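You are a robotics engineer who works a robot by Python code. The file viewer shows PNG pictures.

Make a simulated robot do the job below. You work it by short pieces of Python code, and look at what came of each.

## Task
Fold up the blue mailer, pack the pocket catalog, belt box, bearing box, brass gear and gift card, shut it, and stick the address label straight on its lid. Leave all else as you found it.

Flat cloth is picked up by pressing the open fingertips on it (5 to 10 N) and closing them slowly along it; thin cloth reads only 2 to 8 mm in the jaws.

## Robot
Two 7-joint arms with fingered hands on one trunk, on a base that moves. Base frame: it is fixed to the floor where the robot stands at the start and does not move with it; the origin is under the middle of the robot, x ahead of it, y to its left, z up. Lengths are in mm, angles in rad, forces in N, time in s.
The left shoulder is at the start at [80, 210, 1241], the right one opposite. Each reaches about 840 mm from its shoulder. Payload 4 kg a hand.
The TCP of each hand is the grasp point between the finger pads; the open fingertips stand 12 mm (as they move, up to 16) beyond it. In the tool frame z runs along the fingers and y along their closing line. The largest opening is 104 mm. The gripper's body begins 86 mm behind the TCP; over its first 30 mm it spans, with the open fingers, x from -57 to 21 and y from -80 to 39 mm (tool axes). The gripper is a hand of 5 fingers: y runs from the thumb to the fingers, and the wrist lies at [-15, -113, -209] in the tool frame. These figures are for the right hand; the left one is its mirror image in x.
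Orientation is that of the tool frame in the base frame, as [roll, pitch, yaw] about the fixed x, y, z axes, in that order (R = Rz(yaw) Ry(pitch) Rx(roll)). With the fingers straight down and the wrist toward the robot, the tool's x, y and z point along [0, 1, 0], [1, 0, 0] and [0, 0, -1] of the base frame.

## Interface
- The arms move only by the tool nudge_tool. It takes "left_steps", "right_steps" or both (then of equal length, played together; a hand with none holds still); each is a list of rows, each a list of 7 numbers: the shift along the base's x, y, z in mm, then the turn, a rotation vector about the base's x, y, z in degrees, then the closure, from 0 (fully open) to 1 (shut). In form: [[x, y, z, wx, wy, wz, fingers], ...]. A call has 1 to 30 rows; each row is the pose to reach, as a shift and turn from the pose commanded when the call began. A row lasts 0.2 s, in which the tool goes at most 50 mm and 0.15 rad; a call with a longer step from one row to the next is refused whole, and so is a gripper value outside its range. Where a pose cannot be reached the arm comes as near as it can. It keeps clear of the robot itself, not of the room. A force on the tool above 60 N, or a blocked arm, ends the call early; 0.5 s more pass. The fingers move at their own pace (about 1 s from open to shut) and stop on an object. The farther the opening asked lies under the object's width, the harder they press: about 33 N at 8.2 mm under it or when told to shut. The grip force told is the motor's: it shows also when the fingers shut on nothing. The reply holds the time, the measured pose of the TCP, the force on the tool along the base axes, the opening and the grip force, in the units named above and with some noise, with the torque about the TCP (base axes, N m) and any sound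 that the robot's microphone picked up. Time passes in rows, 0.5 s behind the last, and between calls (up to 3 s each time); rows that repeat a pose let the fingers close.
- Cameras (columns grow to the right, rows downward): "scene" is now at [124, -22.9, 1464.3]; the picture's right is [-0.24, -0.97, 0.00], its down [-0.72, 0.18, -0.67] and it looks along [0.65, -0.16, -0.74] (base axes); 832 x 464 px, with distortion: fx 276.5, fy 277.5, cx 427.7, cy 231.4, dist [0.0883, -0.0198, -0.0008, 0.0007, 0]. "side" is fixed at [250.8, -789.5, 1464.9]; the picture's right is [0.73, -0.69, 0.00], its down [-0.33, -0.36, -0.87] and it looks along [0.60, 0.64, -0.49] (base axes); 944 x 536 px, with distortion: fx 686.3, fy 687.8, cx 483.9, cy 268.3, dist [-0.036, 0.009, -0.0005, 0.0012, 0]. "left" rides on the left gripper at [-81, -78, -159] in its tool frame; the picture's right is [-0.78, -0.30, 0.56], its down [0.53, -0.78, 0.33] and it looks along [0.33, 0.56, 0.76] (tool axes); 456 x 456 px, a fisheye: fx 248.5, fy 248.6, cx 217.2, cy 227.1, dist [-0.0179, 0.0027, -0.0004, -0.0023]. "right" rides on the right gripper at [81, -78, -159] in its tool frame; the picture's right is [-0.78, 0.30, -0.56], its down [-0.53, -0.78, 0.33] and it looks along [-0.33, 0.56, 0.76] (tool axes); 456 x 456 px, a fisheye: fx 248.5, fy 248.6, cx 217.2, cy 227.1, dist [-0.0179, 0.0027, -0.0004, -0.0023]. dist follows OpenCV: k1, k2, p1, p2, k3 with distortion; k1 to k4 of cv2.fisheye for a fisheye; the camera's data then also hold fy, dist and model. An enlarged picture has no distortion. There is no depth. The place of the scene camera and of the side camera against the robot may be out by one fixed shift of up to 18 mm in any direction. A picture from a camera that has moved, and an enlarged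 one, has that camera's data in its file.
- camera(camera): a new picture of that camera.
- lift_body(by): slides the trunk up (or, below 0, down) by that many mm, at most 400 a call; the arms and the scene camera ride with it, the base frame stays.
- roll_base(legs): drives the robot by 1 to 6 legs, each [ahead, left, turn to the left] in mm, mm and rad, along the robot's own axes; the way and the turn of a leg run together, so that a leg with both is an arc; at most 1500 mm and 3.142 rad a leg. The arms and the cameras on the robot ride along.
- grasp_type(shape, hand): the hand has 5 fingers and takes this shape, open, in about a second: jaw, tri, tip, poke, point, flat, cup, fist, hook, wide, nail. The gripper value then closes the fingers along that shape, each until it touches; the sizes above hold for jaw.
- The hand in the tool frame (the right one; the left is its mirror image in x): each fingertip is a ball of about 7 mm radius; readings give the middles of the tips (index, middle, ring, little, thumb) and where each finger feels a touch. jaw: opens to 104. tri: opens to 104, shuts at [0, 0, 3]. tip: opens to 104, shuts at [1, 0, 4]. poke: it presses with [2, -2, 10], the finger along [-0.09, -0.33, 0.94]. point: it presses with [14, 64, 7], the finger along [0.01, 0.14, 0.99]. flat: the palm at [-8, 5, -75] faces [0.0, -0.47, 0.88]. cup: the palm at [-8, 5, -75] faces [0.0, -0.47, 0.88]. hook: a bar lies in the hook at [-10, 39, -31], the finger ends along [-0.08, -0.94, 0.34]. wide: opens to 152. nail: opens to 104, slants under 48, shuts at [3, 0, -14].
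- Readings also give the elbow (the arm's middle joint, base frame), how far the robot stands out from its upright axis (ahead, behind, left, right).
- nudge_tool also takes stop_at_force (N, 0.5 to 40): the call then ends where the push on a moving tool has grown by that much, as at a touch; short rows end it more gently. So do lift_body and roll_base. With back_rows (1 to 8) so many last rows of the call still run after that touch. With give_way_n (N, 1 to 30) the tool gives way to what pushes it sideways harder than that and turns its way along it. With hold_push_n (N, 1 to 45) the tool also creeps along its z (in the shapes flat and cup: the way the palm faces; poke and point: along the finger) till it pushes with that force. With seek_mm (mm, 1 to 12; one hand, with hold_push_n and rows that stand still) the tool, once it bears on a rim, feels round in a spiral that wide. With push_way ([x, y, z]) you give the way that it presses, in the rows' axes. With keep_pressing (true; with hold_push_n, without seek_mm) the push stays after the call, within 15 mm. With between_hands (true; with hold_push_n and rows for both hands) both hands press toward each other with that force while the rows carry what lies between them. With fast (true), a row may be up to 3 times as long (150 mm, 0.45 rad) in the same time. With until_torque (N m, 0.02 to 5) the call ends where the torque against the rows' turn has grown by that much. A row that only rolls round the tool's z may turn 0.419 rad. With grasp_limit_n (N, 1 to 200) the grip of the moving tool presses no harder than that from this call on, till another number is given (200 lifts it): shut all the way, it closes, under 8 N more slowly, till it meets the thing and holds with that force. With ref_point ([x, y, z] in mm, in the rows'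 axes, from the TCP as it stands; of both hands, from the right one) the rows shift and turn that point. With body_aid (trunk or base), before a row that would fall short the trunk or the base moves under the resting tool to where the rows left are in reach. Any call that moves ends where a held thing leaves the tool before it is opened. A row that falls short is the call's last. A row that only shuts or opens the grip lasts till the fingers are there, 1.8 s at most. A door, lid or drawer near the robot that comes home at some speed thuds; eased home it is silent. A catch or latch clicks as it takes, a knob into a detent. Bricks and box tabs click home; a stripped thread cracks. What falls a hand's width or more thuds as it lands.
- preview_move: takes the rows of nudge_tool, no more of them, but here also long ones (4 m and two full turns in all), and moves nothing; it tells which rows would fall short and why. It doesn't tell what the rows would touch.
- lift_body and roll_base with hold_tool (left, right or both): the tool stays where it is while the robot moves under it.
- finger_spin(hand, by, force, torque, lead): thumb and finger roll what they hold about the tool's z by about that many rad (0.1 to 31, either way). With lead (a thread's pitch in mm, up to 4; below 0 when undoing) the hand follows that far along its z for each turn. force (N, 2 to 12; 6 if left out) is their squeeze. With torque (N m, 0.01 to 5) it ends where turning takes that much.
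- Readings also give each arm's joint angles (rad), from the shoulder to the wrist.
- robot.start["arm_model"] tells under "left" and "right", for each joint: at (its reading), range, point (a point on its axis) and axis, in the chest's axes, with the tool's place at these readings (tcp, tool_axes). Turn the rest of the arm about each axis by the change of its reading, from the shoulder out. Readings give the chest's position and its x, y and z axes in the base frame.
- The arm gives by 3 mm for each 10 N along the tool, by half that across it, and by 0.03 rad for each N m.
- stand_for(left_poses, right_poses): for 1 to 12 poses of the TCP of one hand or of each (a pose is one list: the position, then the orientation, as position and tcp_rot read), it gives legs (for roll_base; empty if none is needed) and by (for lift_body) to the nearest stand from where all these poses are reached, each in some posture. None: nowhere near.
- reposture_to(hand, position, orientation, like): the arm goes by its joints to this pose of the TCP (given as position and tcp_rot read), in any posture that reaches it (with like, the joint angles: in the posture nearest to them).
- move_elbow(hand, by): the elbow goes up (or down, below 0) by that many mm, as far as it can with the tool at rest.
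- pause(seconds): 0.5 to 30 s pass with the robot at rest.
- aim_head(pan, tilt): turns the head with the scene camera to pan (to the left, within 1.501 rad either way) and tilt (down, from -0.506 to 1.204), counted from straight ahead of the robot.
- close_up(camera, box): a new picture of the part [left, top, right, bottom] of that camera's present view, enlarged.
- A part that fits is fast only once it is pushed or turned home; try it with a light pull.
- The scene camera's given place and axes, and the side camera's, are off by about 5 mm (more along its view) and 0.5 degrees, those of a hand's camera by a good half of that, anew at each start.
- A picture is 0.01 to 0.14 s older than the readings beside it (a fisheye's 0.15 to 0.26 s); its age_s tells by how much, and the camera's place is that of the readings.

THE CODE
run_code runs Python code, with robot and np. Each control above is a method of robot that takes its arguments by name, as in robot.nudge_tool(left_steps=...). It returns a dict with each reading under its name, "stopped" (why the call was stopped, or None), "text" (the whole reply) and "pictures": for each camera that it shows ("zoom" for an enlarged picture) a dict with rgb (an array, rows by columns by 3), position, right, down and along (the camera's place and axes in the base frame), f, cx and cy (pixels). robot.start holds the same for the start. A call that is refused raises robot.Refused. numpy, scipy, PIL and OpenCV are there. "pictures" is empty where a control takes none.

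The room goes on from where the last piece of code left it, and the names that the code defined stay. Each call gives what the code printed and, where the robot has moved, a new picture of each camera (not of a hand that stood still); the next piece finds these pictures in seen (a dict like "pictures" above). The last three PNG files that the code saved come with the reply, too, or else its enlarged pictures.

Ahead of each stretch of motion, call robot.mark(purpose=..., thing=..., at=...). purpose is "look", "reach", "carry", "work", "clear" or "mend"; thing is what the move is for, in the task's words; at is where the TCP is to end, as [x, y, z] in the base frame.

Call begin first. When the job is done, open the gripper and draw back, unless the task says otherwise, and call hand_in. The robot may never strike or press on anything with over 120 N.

Request:
begin()

```text
The code runs in /workdir/runs/start0.
t: 0.0
left_position: [442.5, 112.1, 1034.8]
left_tcp_rot: [-3.14, 0.0, 1.57]
left_wrist_force: [0.9, 0.1, -0.4]
left_ft_torque: [0.01, 0.01, -0.01]
left_finger_gap: 103.7
left_grip_force: 0.1
left_shape: jaw
left_fingertips: [[-6.3, 58.1, 3.0], [11.3, 59.1, 3.9], [27.9, 60.5, -0.3], [43.1, 56.7, -19.1], [-0.3, -59.2, 2.4]]
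left_joint angles: [-0.34, 0.527, 0.017, 2.117, -0.222, -2.012, 0.162]
left_elbow: [206.7, 163.7, 971.3]
right_position: [471.7, -315.2, 983.2]
right_tcp_rot: [-3.139, 0.0, 1.571]
right_wrist_force: [-0.2, 0.2, -0.5]
right_ft_torque: [0.03, -0.02, -0.02]
right_finger_gap: 103.3
right_grip_force: 0.1
right_shape: jaw
right_fingertips: [[5.7, 57.5, 3.4], [-11.1, 58.5, 4.5], [-27.8, 59.1, 0.2], [-43.4, 57.2, -19.4], [0.1, -59.2, 2.0]]
right_joint angles: [0.187, 0.452, 0.262, 1.948, 0.161, -1.794, -0.375]
right_elbow: [192.4, -230.0, 962.6]
trunk travel left (down, up): [-616.0, 224.0]
robot x, y, heading: [-2.0, 5.5, 0.001]
stands out: [548.0, 270.0, 292.0, 377.0]
chest position: [3.5, 0.1, 1240.6]
chest axes: [[1.0, 0.0, -0.0023], [0.0, 1.0, 0.0005], [0.0023, -0.0005, 1.0]]
head pan, tilt: [-0.239, 0.836]
at 0 s; pictures: scene, right, left, side
```

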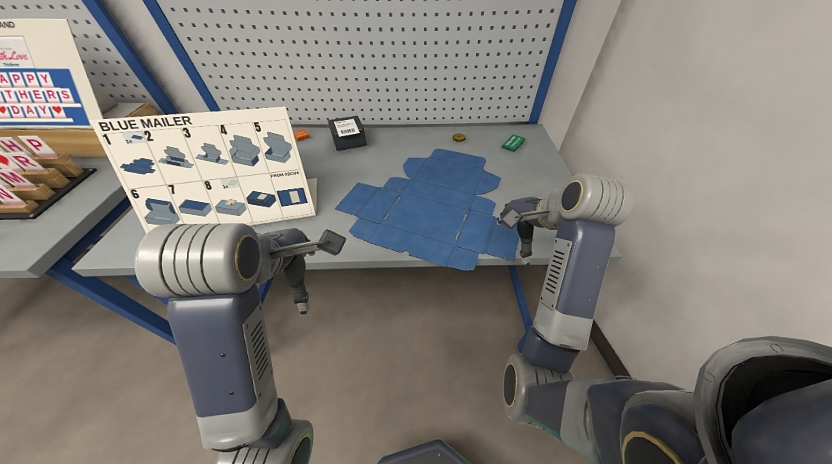

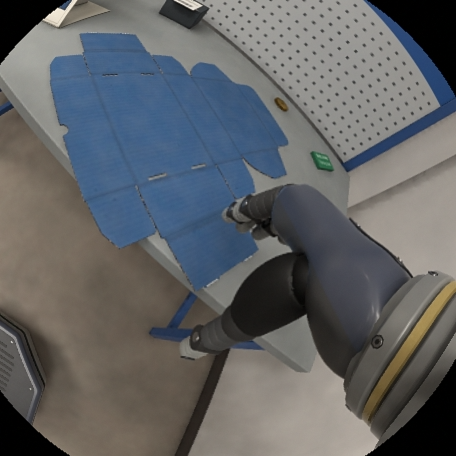

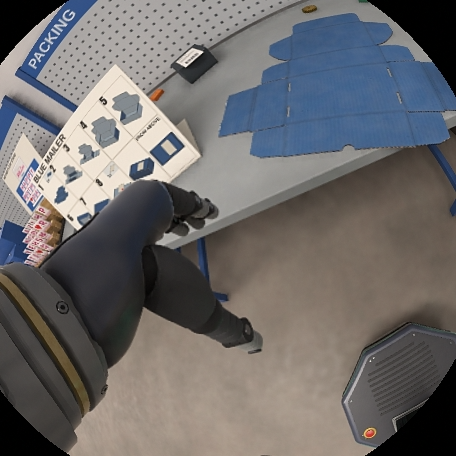

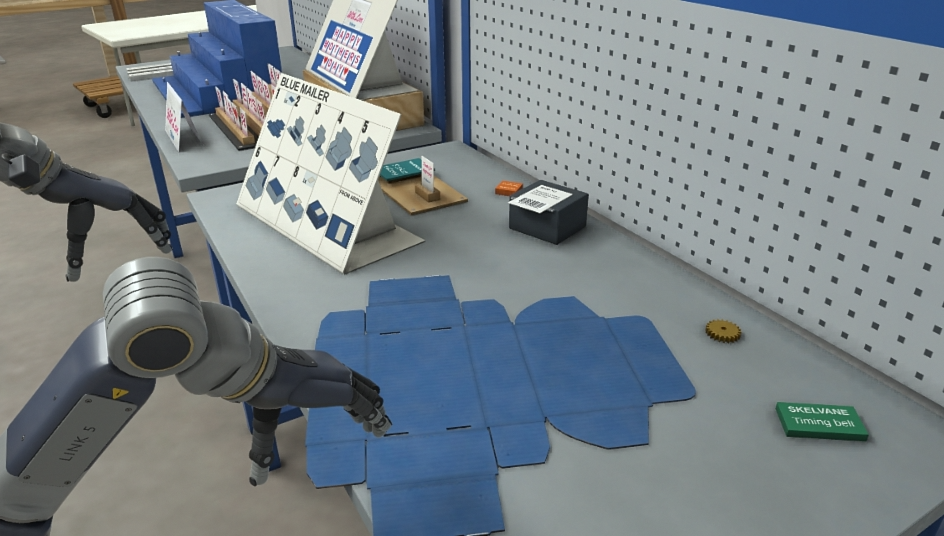

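```python
import cv2, pickle
from PIL import Image
S=robot.start
print(S.keys())
for k,v in S['pictures'].items():
    print(k,{a:(b if a!='rgb' else b.shape) for a,b in v.items()})
print(S['arm_model'])
def save(p,name):
    Image.fromarray(np.asarray(p['rgb']).astype(np.uint8)).save(name)
r=robot.close_up(camera='scene',box=[90,95,330,235])
save(r['pictures']['zoom'],'z1.png')
print({a:(b if a!='rgb' else b.shape) for a,b in r['pictures']['zoom'].items()})
r=robot.close_up(camera='side',box=[225,65,425,280])
save(r['pictures']['zoom'],'z2.png')
r=robot.close_up(camera='side',box=[360,130,620,270])
save(r['pictures']['zoom'],'z3.png')
```

```text
dict_keys(['stopped', 'text', 't', 'left_position', 'left_tcp_rot', 'left_wrist_force', 'left_ft_torque', 'left_finger_gap', 'left_grip_force', 'left_shape', 'left_fingertips', 'left_joint angles', 'left_elbow', 'right_position', 'right_tcp_rot', 'right_wrist_force', 'right_ft_torque', 'right_finger_gap', 'right_grip_force', 'right_shape', 'right_fingertips', 'right_joint angles', 'right_elbow', 'trunk travel left (down, up)', 'robot x, y, heading', 'stands out', 'chest position', 'chest axes', 'head pan, tilt', 'pictures', 'arm_model'])
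scene {'position': array([ 124. ,  -22.9, 1464.3]), 'right': array([-0.237 , -0.9715,  0.    ]), 'down': array([-0.7221,  0.1761, -0.669 ]), 'along': array([ 0.6499, -0.1586, -0.7433]), 'f': 276.5, 'cx': 427.7, 'cy': 231.4, 'fy': 277.5, 'dist': array([ 0.0883, -0.0198, -0.0008,  0.0007,  0.    ]), 'model': 'radial', 'age_s': 0.12, 'rgb': (464, 832, 3)}
right {'position': array([ 395.1, -234.2, 1142.9]), 'right': array([ 0.2973, -0.7764,  0.5556]), 'down': array([-0.7769, -0.5351, -0.332 ]), 'along': array([ 0.5551, -0.3329, -0.7622]), 'f': 248.5, 'cx': 217.2, 'cy': 227.1, 'fy': 248.6, 'dist': array([-0.0179,  0.0027, -0.0004, -0.0023]), 'model': 'fisheye', 'age_s': 0.184, 'rgb': (456, 456, 3)}
left {'position': array([ 363.3,   30.8, 1195.1]), 'right': array([-0.2957, -0.7762, -0.5569]), 'down': array([-0.7769,  0.5345, -0.3325]), 'along': array([ 0.5558,  0.3344, -0.761 ]), 'f': 248.5, 'cx': 217.2, 'cy': 227.1, 'fy': 248.6, 'dist': array([-0.0179,  0.0027, -0.0004, -0.0023]), 'model': 'fisheye', 'age_s': 0.218, 'rgb': (456, 456, 3)}
side {'position': array([ 250.8, -789.5, 1464.9]), 'right': array([ 0.7281, -0.6855,  0.    ]), 'down': array([-0.3345, -0.3553, -0.8729]), 'along': array([ 0.5983,  0.6355, -0.4879]), 'f': 686.3, 'cx': 483.9, 'cy': 268.3, 'fy': 687.8, 'dist': array([-0.036 ,  0.009 , -0.0005,  0.0012,  0.    ]), 'model': 'radial', 'age_s': 0.105, 'rgb': (536, 944, 3)}
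{'left': {'at': [-0.33947, 0.52744, 0.01658, 2.11691, -0.22218, -2.01236, 0.16162], 'range': [[-1.8675, 1.8675], [-1.15192, 2.16421], [-2.56563, 2.56563], [0.03491, 2.56563], [-2.86234, 2.86234], [-2.00713, 2.00713], [-3.00197, 3.00197]], 'point': [[77.1, 210.7, 70.2], [77.2, 210.6, 0.2], [120.1, 195.5, -77.5], [203.8, 165.6, -268.8], [230.6, 157.4, -174.8], [322.9, 127.8, 4.7], [365.2, 127.8, -51.1]], 'axis': [[-0.0023, 0.0005, 1.0], [-0.333, -0.9429, -0.0003], [-0.4766, 0.1681, 0.8629], [-0.3195, -0.9476, 0.0081], [-0.4524, 0.145, -0.8799], [-0.1281, -0.987, -0.0968], [-0.6046, 0.0003, 0.7966]], 'slides': [False, False, False, False, False, False, False], 'tcp': [437.1, 112.8, -204.2], 'tool_axes': [[-0.0001, 1.0, -0.0005], [1.0, 0.0001, 0.0034], [0.0034, -0.0005, -1.0]]}, 'right': {'at': [0.18745, 0.45221, 0.26215, 1.94726, 0.16074, -1.7935, -0.3749], 'range': [[-1.8675, 1.8675], [-1.15192, 2.16421], [-2.56563, 2.56563], [0.03491, 2.56563], [-2.86234, 2.86234], [-2.00713, 2.00713], [-3.00197, 3.00197]], 'point': [[77.1, -209.3, 70.4], [77.2, -209.4, 0.4], [116.0, -216.7, -80.5], [190.5, -225.6, -277.6], [233.2, -255.3, -194.5], [353.4, -328.1, -46.7], [395.7, -328.2, -102.4]], 'axis': [[0.0023, -0.0005, -1.0], [-0.1863, -0.9825, 0.0001], [0.4313, -0.0819, -0.8985], [-0.4087, -0.9055, -0.1137], [0.5894, -0.357, 0.7246], [-0.292, -0.9305, -0.221], [0.6044, -0.0004, -0.7966]], 'slides': [False, False, False, False, False, False, False], 'tcp': [467.6, -313.2, -255.5], 'tool_axes': [[0.0002, 1.0, -0.0004], [1.0, -0.0002, 0.0033], [0.0033, -0.0004, -1.0]]}}
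{'position': array([ 124. ,  -22.9, 1464.3]), 'right': array([-0.237 , -0.9715,  0.    ]), 'down': array([-0.7221,  0.1761, -0.669 ]), 'along': array([ 0.6499, -0.1586, -0.7433]), 'f': 939.0, 'cx': 1109.2, 'cy': 448.5, 'age_s': 0.12, 'rgb': (461, 832, 3)}
at 0 s; pictures: z1.png, z2.png, z3.png
```

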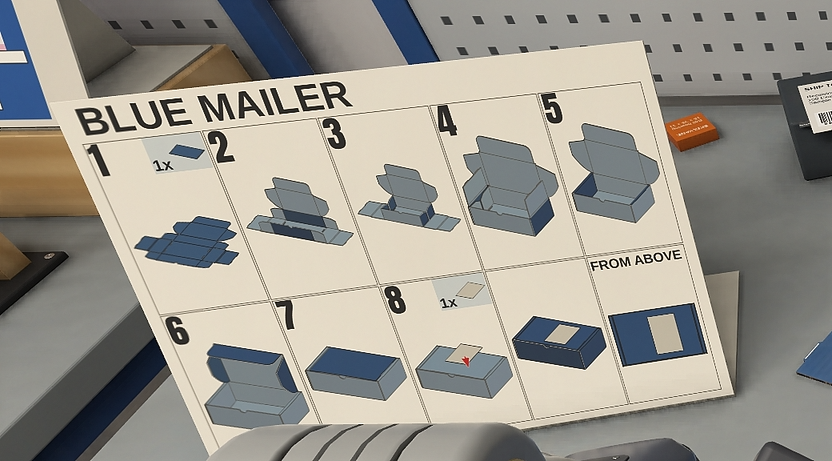

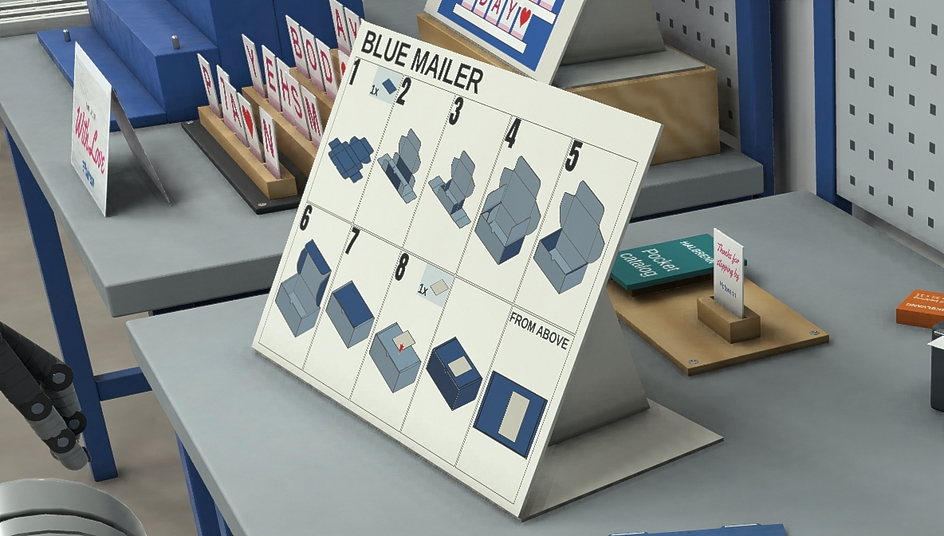

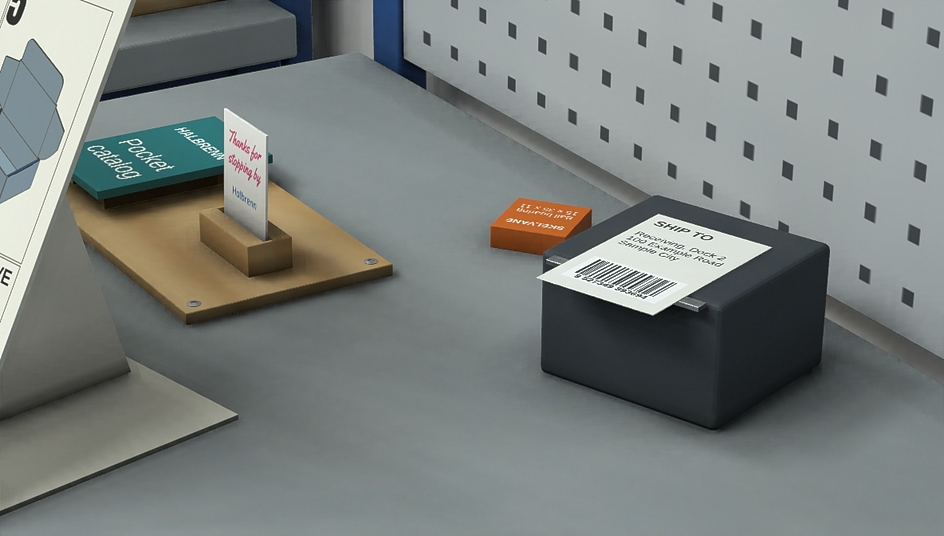

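```python
def zoom(cam,box,name=None):
    r=robot.close_up(camera=cam,box=[float(b) for b in box]); p=r['pictures']['zoom']
    if name: save(p,name)
    return p
zoom('scene',[110,130,230,190],'z1.png')
zoom('scene',[200,120,310,180],'z2.png')
zoom('scene',[135,170,315,232],'z3.png')
```

```text
at 0 s; pictures: z1.png, z2.png, z3.png
```

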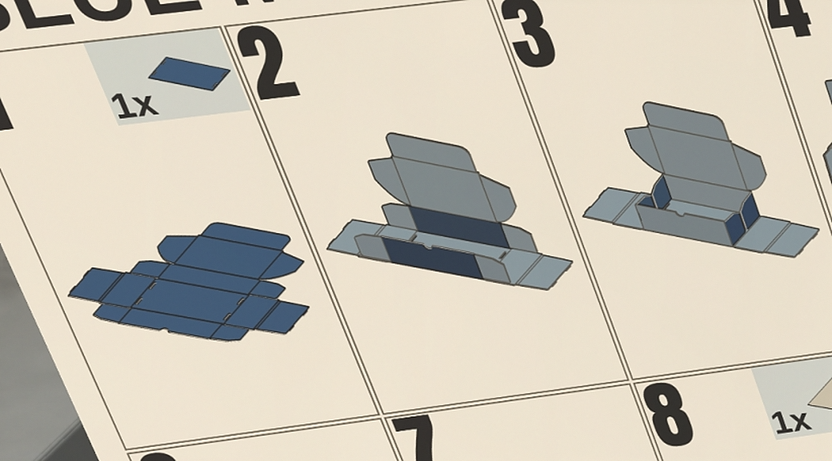

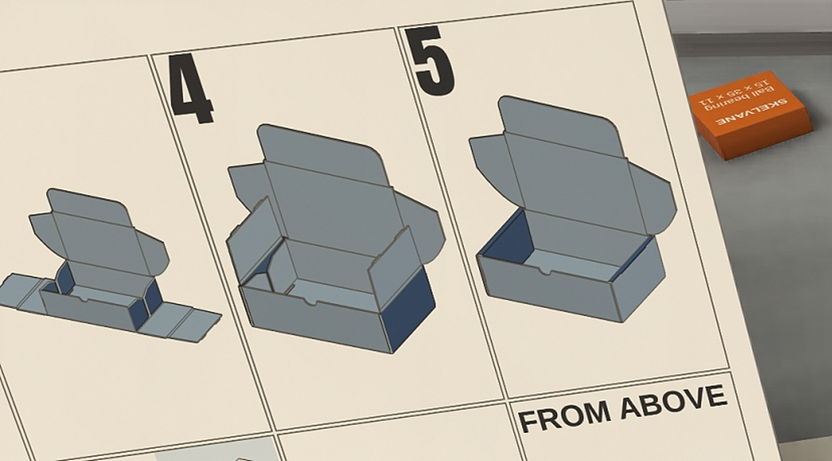

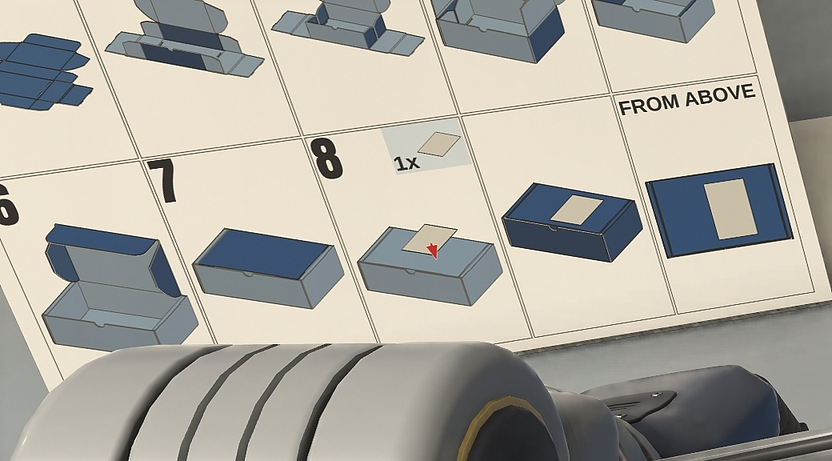

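```python
Z1=zoom('scene',[325,135,545,280],'z1.png')
Z2=zoom('side',[290,260,710,536],'z2.png')
Z3=zoom('right',[30,20,310,300],'z3.png')
```

```text
at 0 s; pictures: z1.png, z2.png, z3.png
```

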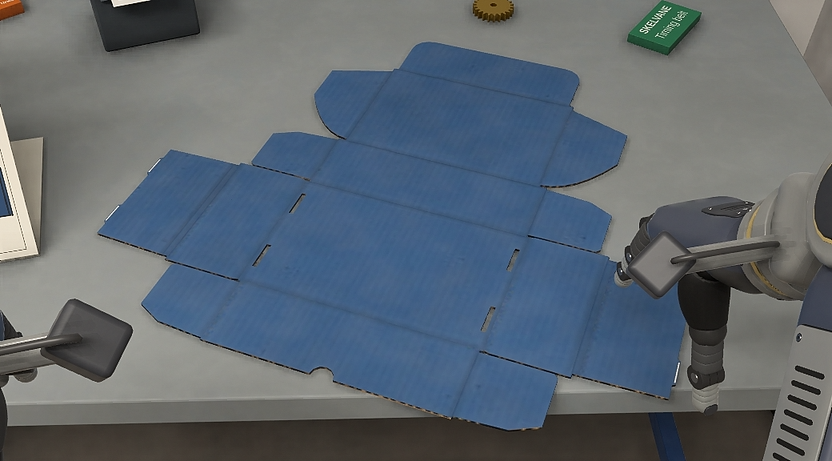

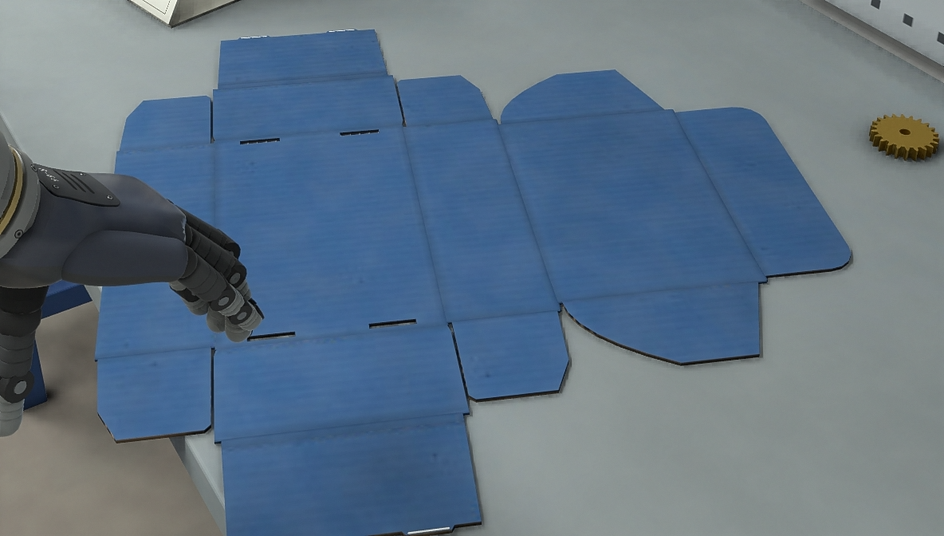

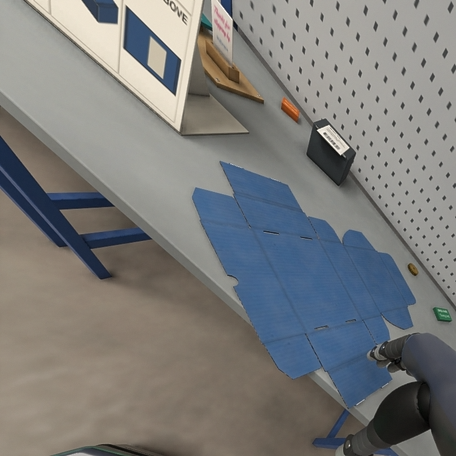

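```python
lib='''
import numpy as np, cv2
from PIL import Image, ImageDraw
from scipy.spatial.transform import Rotation as Rot
def ray(p,u,v):
    fx=p['f']; fy=p.get('fy',fx) or fx
    K=np.array([[fx,0,p['cx']],[0,fy,p['cy']],[0,0,1.]])
    pt=np.array([[[u,v]]],float)
    if p.get('dist') is not None:
        if p.get('model')=='fisheye': x,y=cv2.fisheye.undistortPoints(pt,K,np.array(p['dist'],float))[0,0]
        else: x,y=cv2.undistortPoints(pt,K,np.array(p['dist'],float))[0,0]
    else: x,y=(u-p['cx'])/fx,(v-p['cy'])/fy
    d=x*np.array(p['right'])+y*np.array(p['down'])+np.array(p['along'])
    return np.array(p['position'],float),d/np.linalg.norm(d)
def proj(p,X):
    X=np.atleast_2d(np.array(X,float))-np.array(p['position'])
    c=np.stack([X@np.array(p['right']),X@np.array(p['down']),X@np.array(p['along'])],1)
    fx=p['f']; fy=p.get('fy',fx) or fx
    K=np.array([[fx,0,p['cx']],[0,fy,p['cy']],[0,0,1.]])
    if p.get('dist') is not None:
        if p.get('model')=='fisheye': return cv2.fisheye.projectPoints(c[None],np.zeros(3),np.zeros(3),K,np.array(p['dist'],float))[0][0]
        return cv2.projectPoints(c,np.zeros(3),np.zeros(3),K,np.array(p['dist'],float))[0][:,0]
    return np.stack([c[:,0]/c[:,2]*fx+p['cx'],c[:,1]/c[:,2]*fy+p['cy']],1)
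def onz(p,u,v,z):
    o,d=ray(p,u,v); return o+d*(z-o[2])/d[2]
def tri(*obs):
    A=np.zeros((3,3));b=np.zeros(3);R=[]
    for p,u,v in obs:
        o,d=ray(p,u,v);M=np.eye(3)-np.outer(d,d);A+=M;b+=M@o;R.append((o,M))
    X=np.linalg.solve(A,b)
    return X,[round(float(np.linalg.norm(M@(X-o))),1) for o,M in R]
'''
open('lib.py','w').write(lib); exec(lib)
np.set_printoptions(precision=1,suppress=True,linewidth=160)
pairs={'L_inner_front':((98,234),(221,41)),'L_inner_back':((171,150),(375,30)),
'base_FL':((240,281),(213,141)),'base_BL':((309,180),(404,126)),'base_BR':((528,236),(451,323)),'base_FR':((481,351),(214,348)),
'lid_BL':((345,139),(499,121)),'lid_BR':((543,186),(561,303)),'lidwingR tip':((627,135),(761,355)),'lidwingL tip':((332,70),(615,70)),
'gear':((493,6),(905,131)),'frontR':((452,417),(96,359))}
for k,(a,b) in pairs.items():
    print(k,*tri((Z1,*a),(Z2,*b)))
```

```text
L_inner_front [821.  110.3 853.6] [0.2, 0.2]
L_inner_back [937.8  29.6 853.7] [0.4, 0.4]
base_FL [722.5 -19.1 854.3] [0.4, 0.4]
base_BL [ 850.5 -108.3  854.6] [0.6, 0.6]
base_BR [ 716.2 -304.7  853.9] [0.0, 0.0]
base_FR [ 587.4 -215.3  853.4] [0.1, 0.1]
lid_BL [ 909.8 -159.1  856.1] [0.3, 0.3]
lid_BR [ 781.7 -344.1  856.8] [0.2, 0.2]
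lidwingR tip [ 841.2 -465.1  855.8] [0.7, 0.7]
lidwingL tip [1044.  -170.9  855.7] [1.0, 1.0]
gear [1129.2 -401.4  863.8] [0.3, 0.3]
frontR [ 526.1 -170.9  852.9] [0.2, 0.2]
at 0 s; pictures: none, as the robot has not moved
```

```python
lib2='''
def ortho(p,org,ang,ur,vr,z,s=2.0,grid=None):
    # image: right = +u (box right), up = +v (box back). ang: heading of +v in base frame
    ev=np.array([np.cos(ang),np.sin(ang),0]); eu=np.array([np.sin(ang),-np.cos(ang),0])
    us=np.arange(ur[0],ur[1],1/s); vs=np.arange(vr[1],vr[0],-1/s)
    U,V=np.meshgrid(us,vs)
    X=np.array([org[0],org[1],z])+U[...,None]*eu+V[...,None]*ev
    px=proj(p,X.reshape(-1,3)).reshape(U.shape+(2,)).astype(np.float32)
    im=cv2.remap(np.asarray(p['rgb']).astype(np.uint8),px[...,0],px[...,1],cv2.INTER_CUBIC)
    if grid:
        for u in np.arange(np.ceil(ur[0]/grid)*grid,ur[1],grid):
            x=int(round((u-ur[0])*s)); cv2.line(im,(x,0),(x,10),(255,255,0),1); cv2.putText(im,str(int(u)),(x+2,20),0,0.35,(255,255,0),1)
            for v in np.arange(np.ceil(vr[0]/grid)*grid,vr[1],grid):
                y=int(round((vr[1]-v)*s)); cv2.circle(im,(x,y),1,(255,0,0),-1)
        for v in np.arange(np.ceil(vr[0]/grid)*grid,vr[1],grid):
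            y=int(round((vr[1]-v)*s)); cv2.line(im,(0,y),(10,y),(255,255,0),1); cv2.putText(im,str(int(v)),(12,y+4),0,0.35,(255,255,0),1)
    return im
'''
open('lib.py','a').write(lib2); exec(lib2)
FL=np.array([722.5,-19.1]);BL=np.array([850.5,-108.3]);BR=np.array([716.2,-304.7]);FR=np.array([587.4,-215.3])
C0=(FL+BL+BR+FR)/4
ev=(BL+BR-FL-FR); A0=np.arctan2(ev[1],ev[0]); eu=(BR+FR-FL-BL)
print(C0,np.degrees(A0),np.degrees(np.arctan2(eu[1],eu[0]))+90,np.linalg.norm(ev)/2,np.linalg.norm(eu)/2)
Image.fromarray(ortho(Z1,C0,A0,(-320,320),(-190,420),854,2,50)).save('o1.png')
Image.fromarray(ortho(Z2,C0,A0,(-320,320),(-190,420),854,2,50)).save('o2.png')
a=ortho(S['pictures']['scene'],(0,0),0,(-900,800),(350,1400),851,0.8,100)
b=ortho(S['pictures']['side'],(0,0),0,(-900,800),(350,1400),851,0.8,100)
Image.fromarray(np.vstack([a,b])).save('o3.png')
```

```text
[ 719.1 -161.9] -34.81795152810416 -34.457703596775815 156.40028772352053 238.0709558093973
at 0 s; pictures: o1.png, o2.png, o3.png
```

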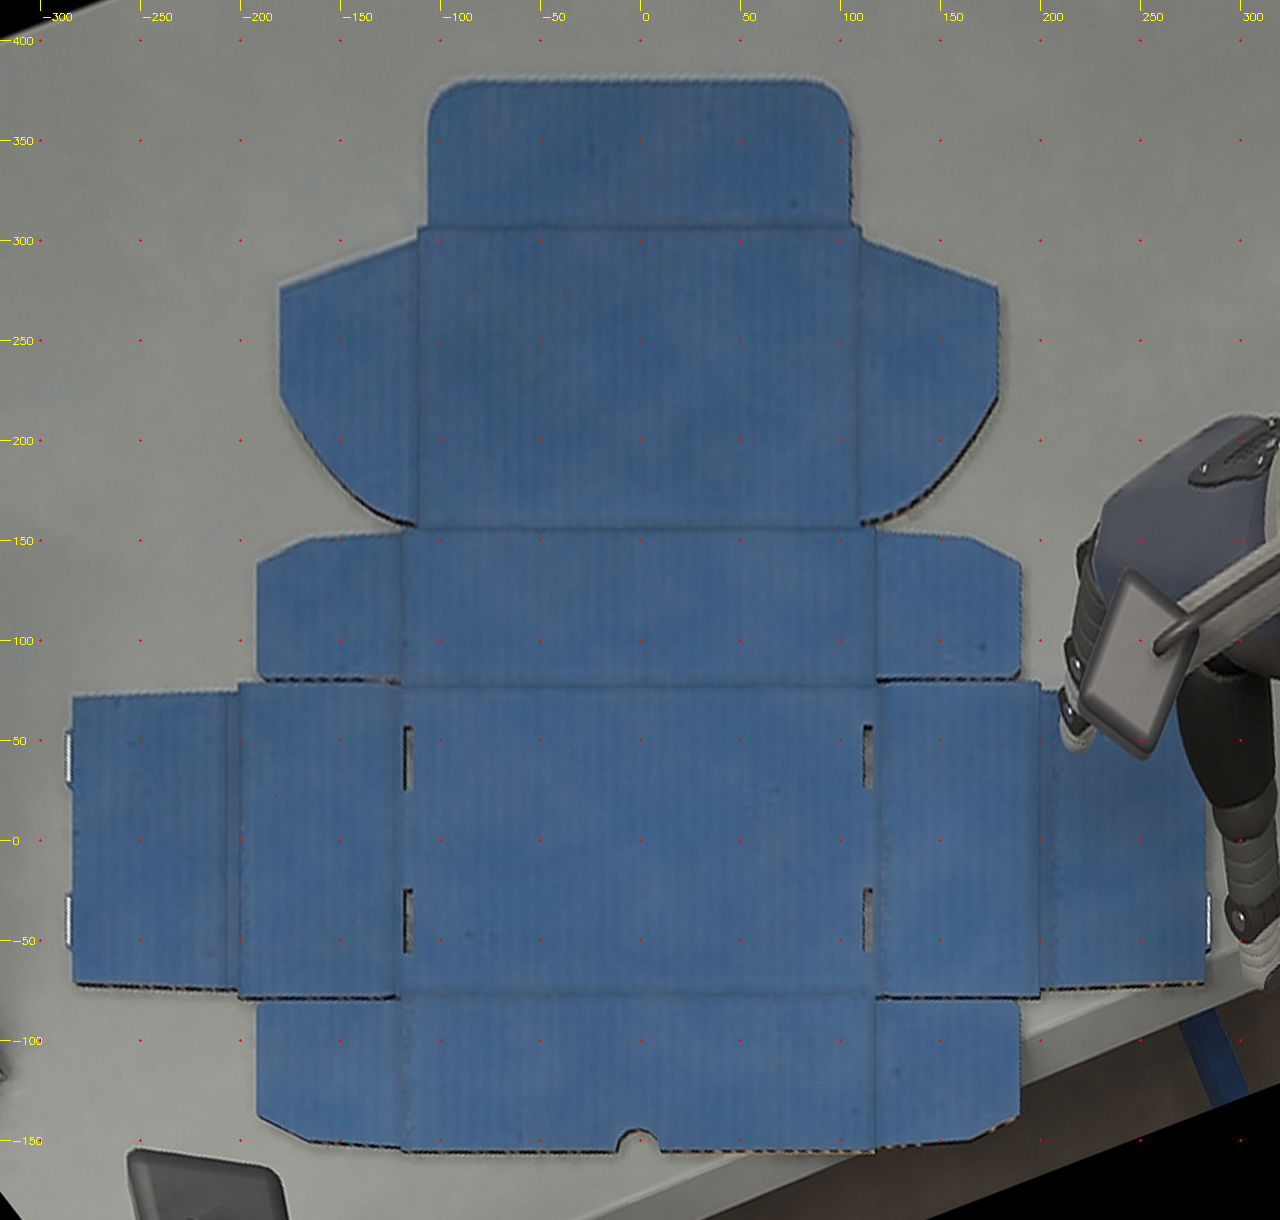

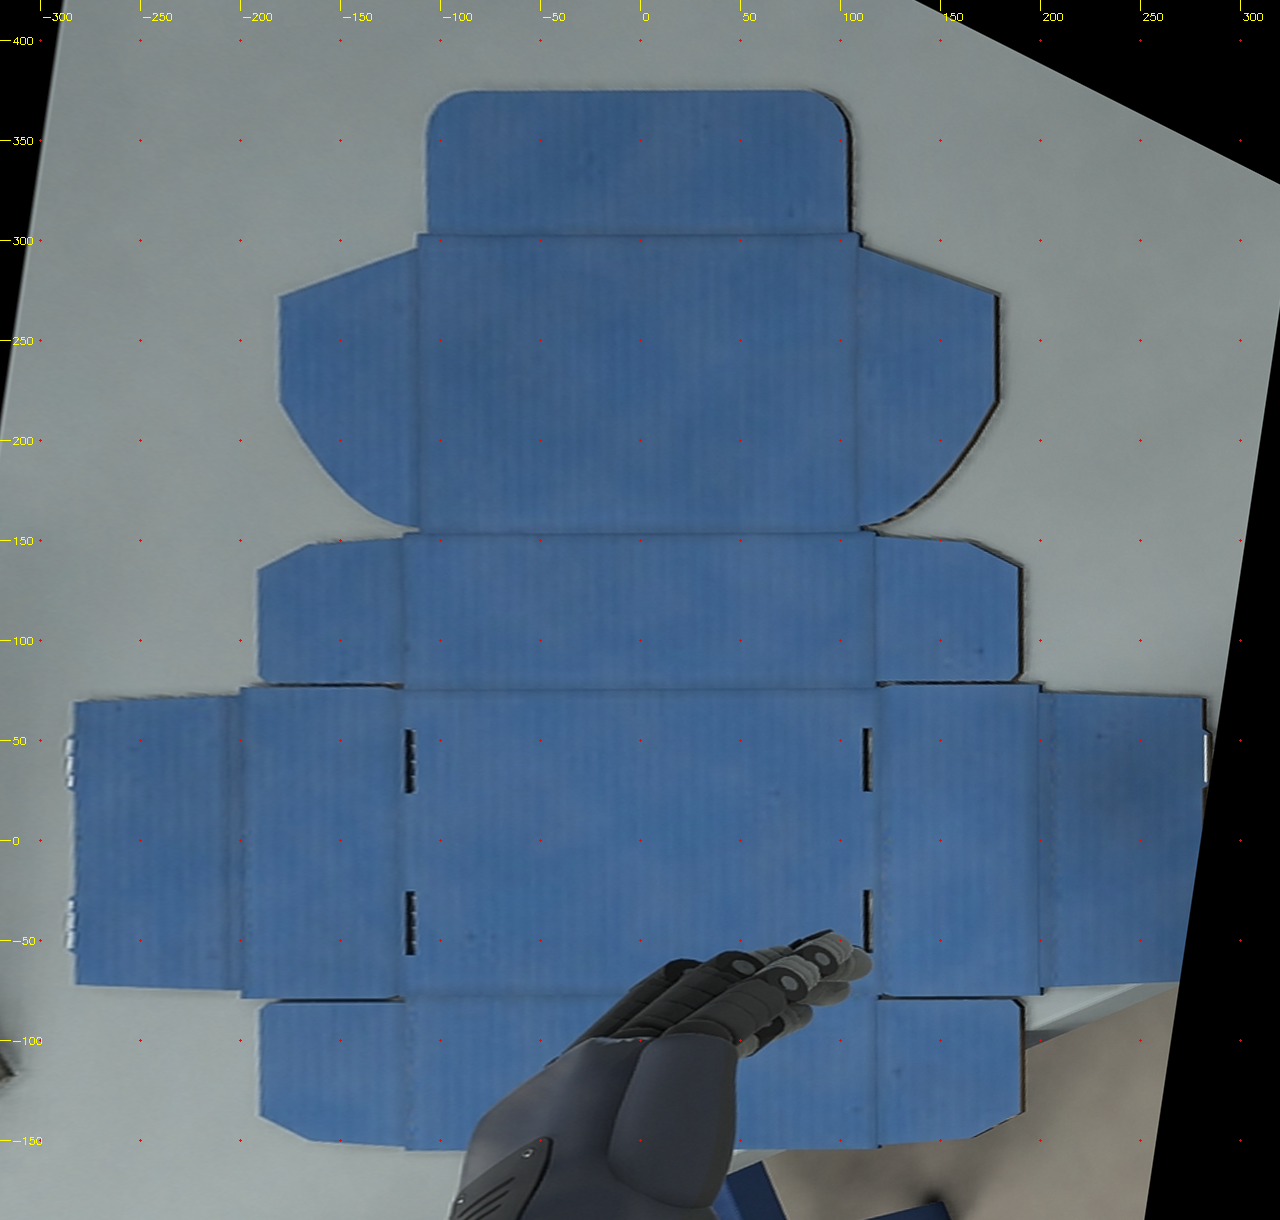

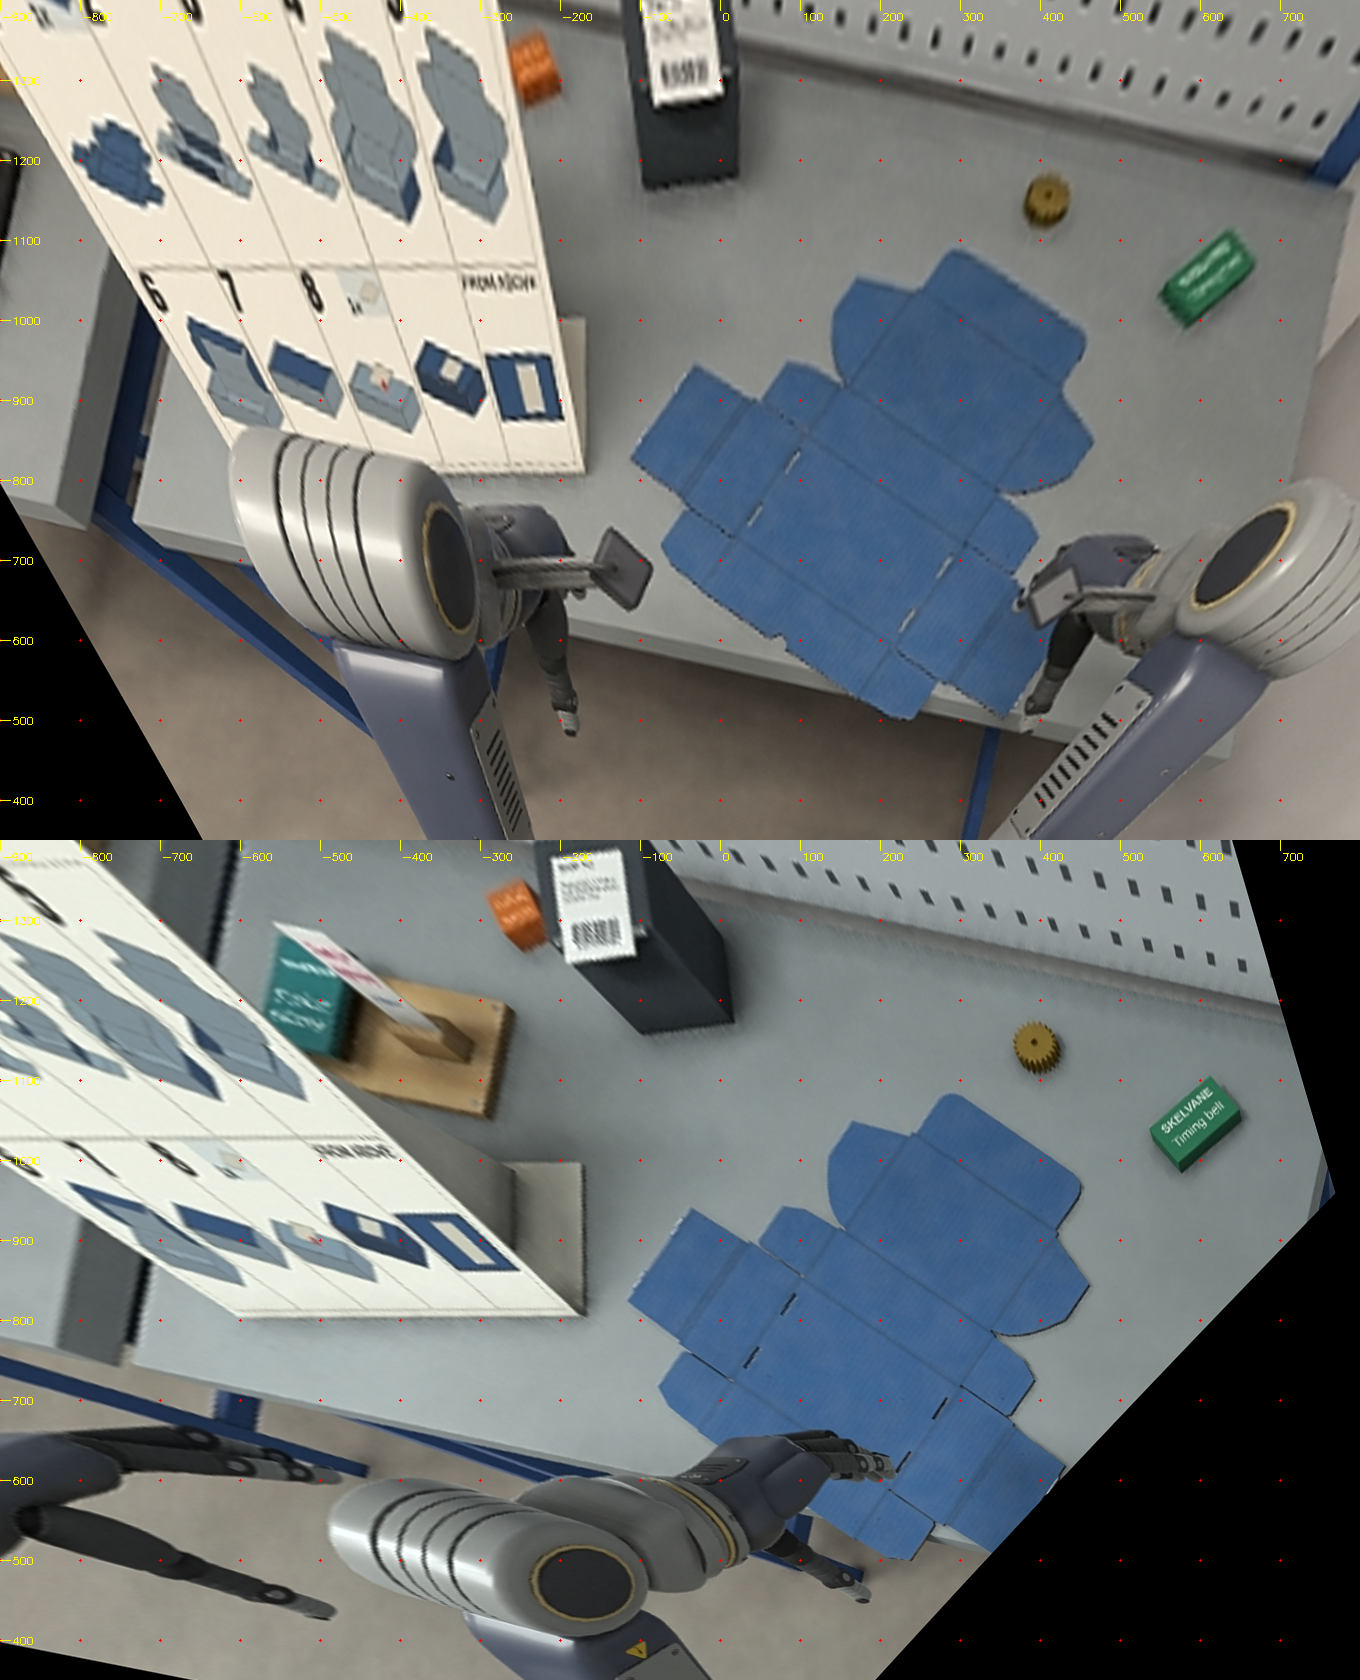

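```python
zoom('side',[540,370,700,460],'z1.png')
zoom('side',[300,440,470,536],'z2.png')
zoom('scene',[330,190,420,260],'z3.png')
```

```text
at 0 s; pictures: z1.png, z2.png, z3.png
```

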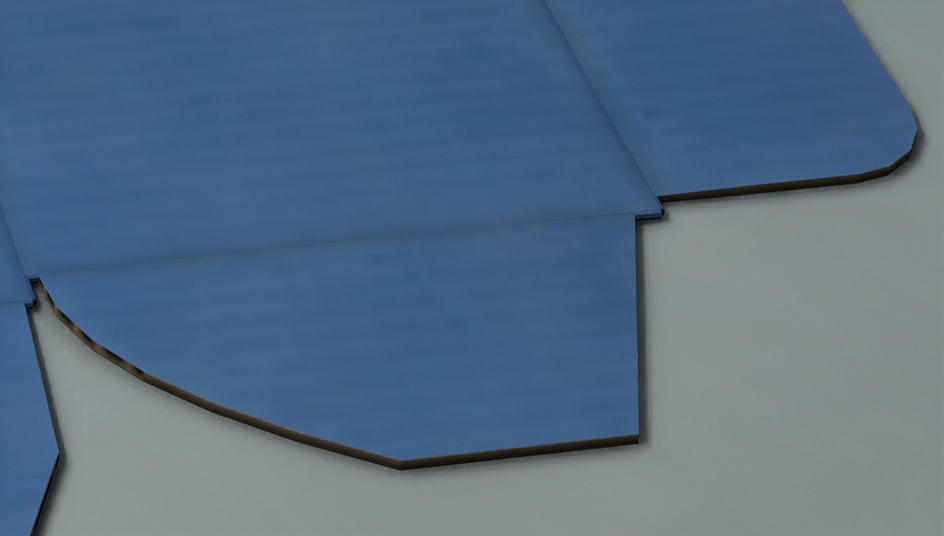

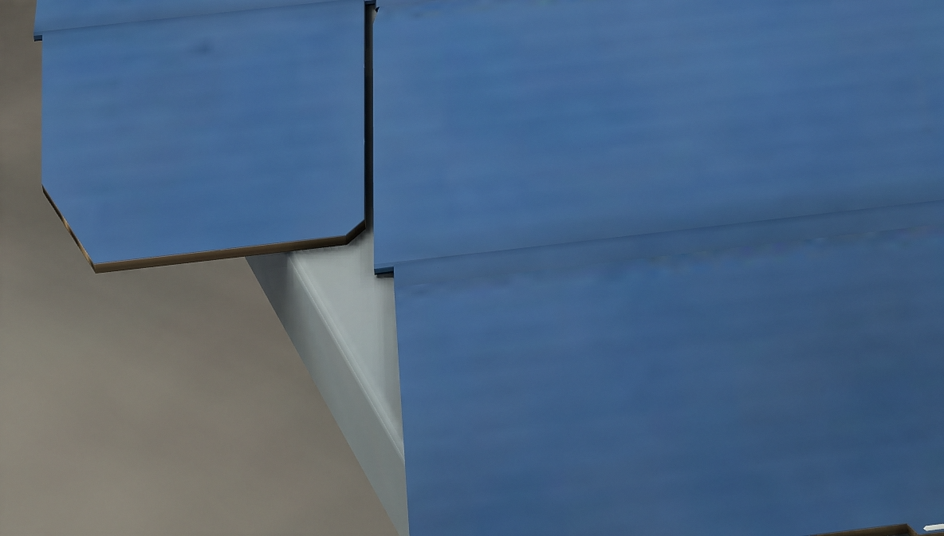

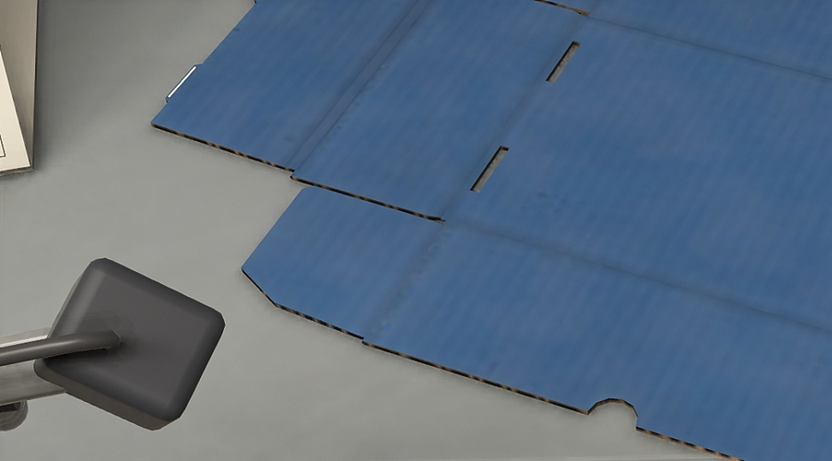

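```python
zoom('side',[100,250,420,500],'z1.png')
zoom('side',[0,120,220,300],'z2.png')
zoom('right',[150,150,330,380],'z3.png')
print(S['text'])
print([m for m in dir(robot) if not m.startswith('_')])
```

```text
t: 0.0
left_position: [442.5, 112.1, 1034.8]
left_tcp_rot: [-3.14, 0.0, 1.57]
left_wrist_force: [0.9, 0.1, -0.4]
left_ft_torque: [0.01, 0.01, -0.01]
left_finger_gap: 103.7
left_grip_force: 0.1
left_shape: jaw
left_fingertips: [[-6.3, 58.1, 3.0], [11.3, 59.1, 3.9], [27.9, 60.5, -0.3], [43.1, 56.7, -19.1], [-0.3, -59.2, 2.4]]
left_joint angles: [-0.34, 0.527, 0.017, 2.117, -0.222, -2.012, 0.162]
left_elbow: [206.7, 163.7, 971.3]
right_position: [471.7, -315.2, 983.2]
right_tcp_rot: [-3.139, 0.0, 1.571]
right_wrist_force: [-0.2, 0.2, -0.5]
right_ft_torque: [0.03, -0.02, -0.02]
right_finger_gap: 103.3
right_grip_force: 0.1
right_shape: jaw
right_fingertips: [[5.7, 57.5, 3.4], [-11.1, 58.5, 4.5], [-27.8, 59.1, 0.2], [-43.4, 57.2, -19.4], [0.1, -59.2, 2.0]]
right_joint angles: [0.187, 0.452, 0.262, 1.948, 0.161, -1.794, -0.375]
right_elbow: [192.4, -230.0, 962.6]
trunk travel left (down, up): [-616.0, 224.0]
robot x, y, heading: [-2.0, 5.5, 0.001]
stands out: [548.0, 270.0, 292.0, 377.0]
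chest position: [3.5, 0.1, 1240.6]
chest axes: [[1.0, 0.0, -0.0023], [0.0, 1.0, 0.0005], [0.0023, -0.0005, 1.0]]
head pan, tilt: [-0.239, 0.836]
['Refused', 'start']
at 0 s; pictures: z1.png, z2.png, z3.png
```

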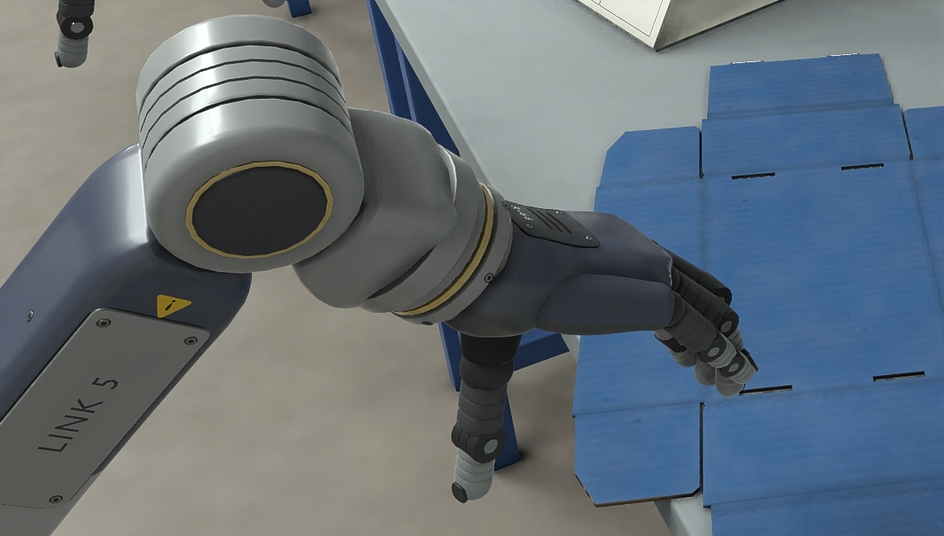

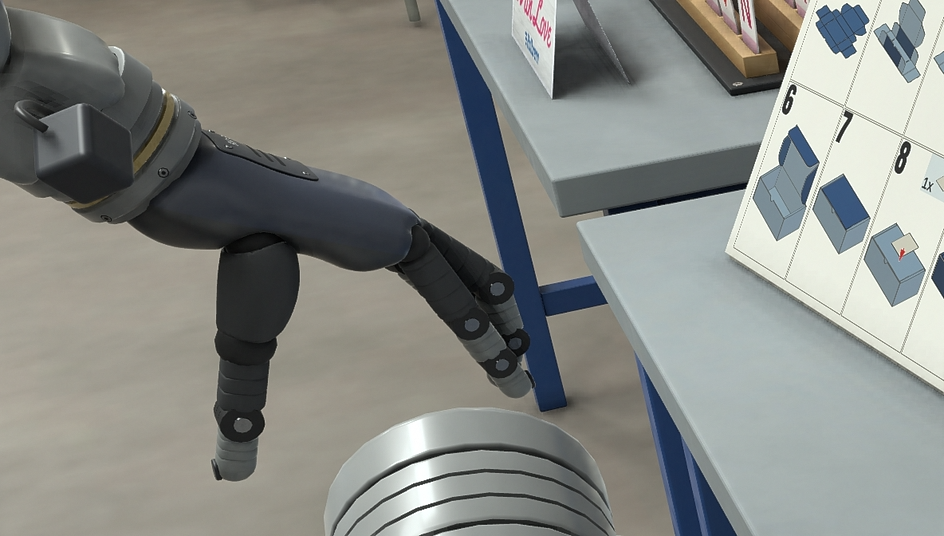

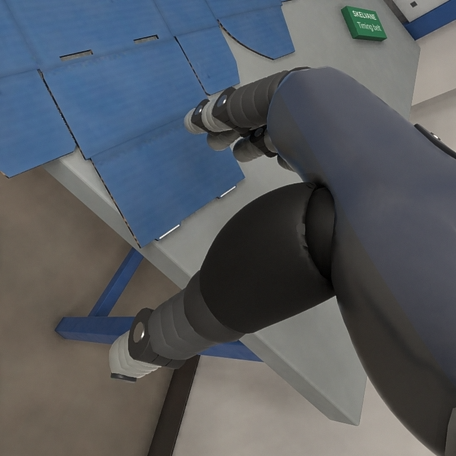

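```python
lib3='''
def Rrpy(r): return Rot.from_euler('xyz',r).as_matrix()
def pose(r,h): return np.array(r[h+'_position'],float),Rrpy(r[h+'_tcp_rot'])
def tips(r,h):
    p,R=pose(r,h); return p+np.array(r[h+'_fingertips'],float)@R.T
def draw(p,pts,name=None,rad=None,col=(255,0,0),im=None):
    im=np.asarray(p['rgb']).astype(np.uint8).copy() if im is None else im
    for X in np.atleast_2d(pts):
        u,v=proj(p,X)[0]
        rr=2 if rad is None else int(round(rad*p['f']/np.dot(X-p['position'],p['along'])))
        cv2.circle(im,(int(round(u)),int(round(v))),max(rr,1),col,1)
    if name: Image.fromarray(im).save(name)
    return im
'''
open('lib.py','a').write(lib3); exec(lib3)
pa=zoom('side',[230,350,420,500]); pb=zoom('scene',[485,195,575,270]); pc=zoom('side',[40,190,200,290]); pd=zoom('scene',[260,240,350,320])
T=np.vstack([tips(S,'right'),tips(S,'left')])
ims=[draw(p,T,rad=7) for p in (pa,pc,pb,pd)]
Image.fromarray(np.vstack(ims[:2])).save('z1.png'); Image.fromarray(np.vstack(ims[2:])).save('z2.png')
a=ortho(S['pictures']['right'],C0,A0,(-320,320),(-190,420),854,1.3,50)
b=ortho(S['pictures']['left'],C0,A0,(-320,320),(-190,420),854,1.3,50)
Image.fromarray(np.hstack([a,b])).save('z3.png')
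print([i.shape for i in ims])
```

```text
[(536, 944, 3), (536, 944, 3), (461, 832, 3), (461, 832, 3)]
at 0 s; pictures: z1.png, z2.png, z3.png
```

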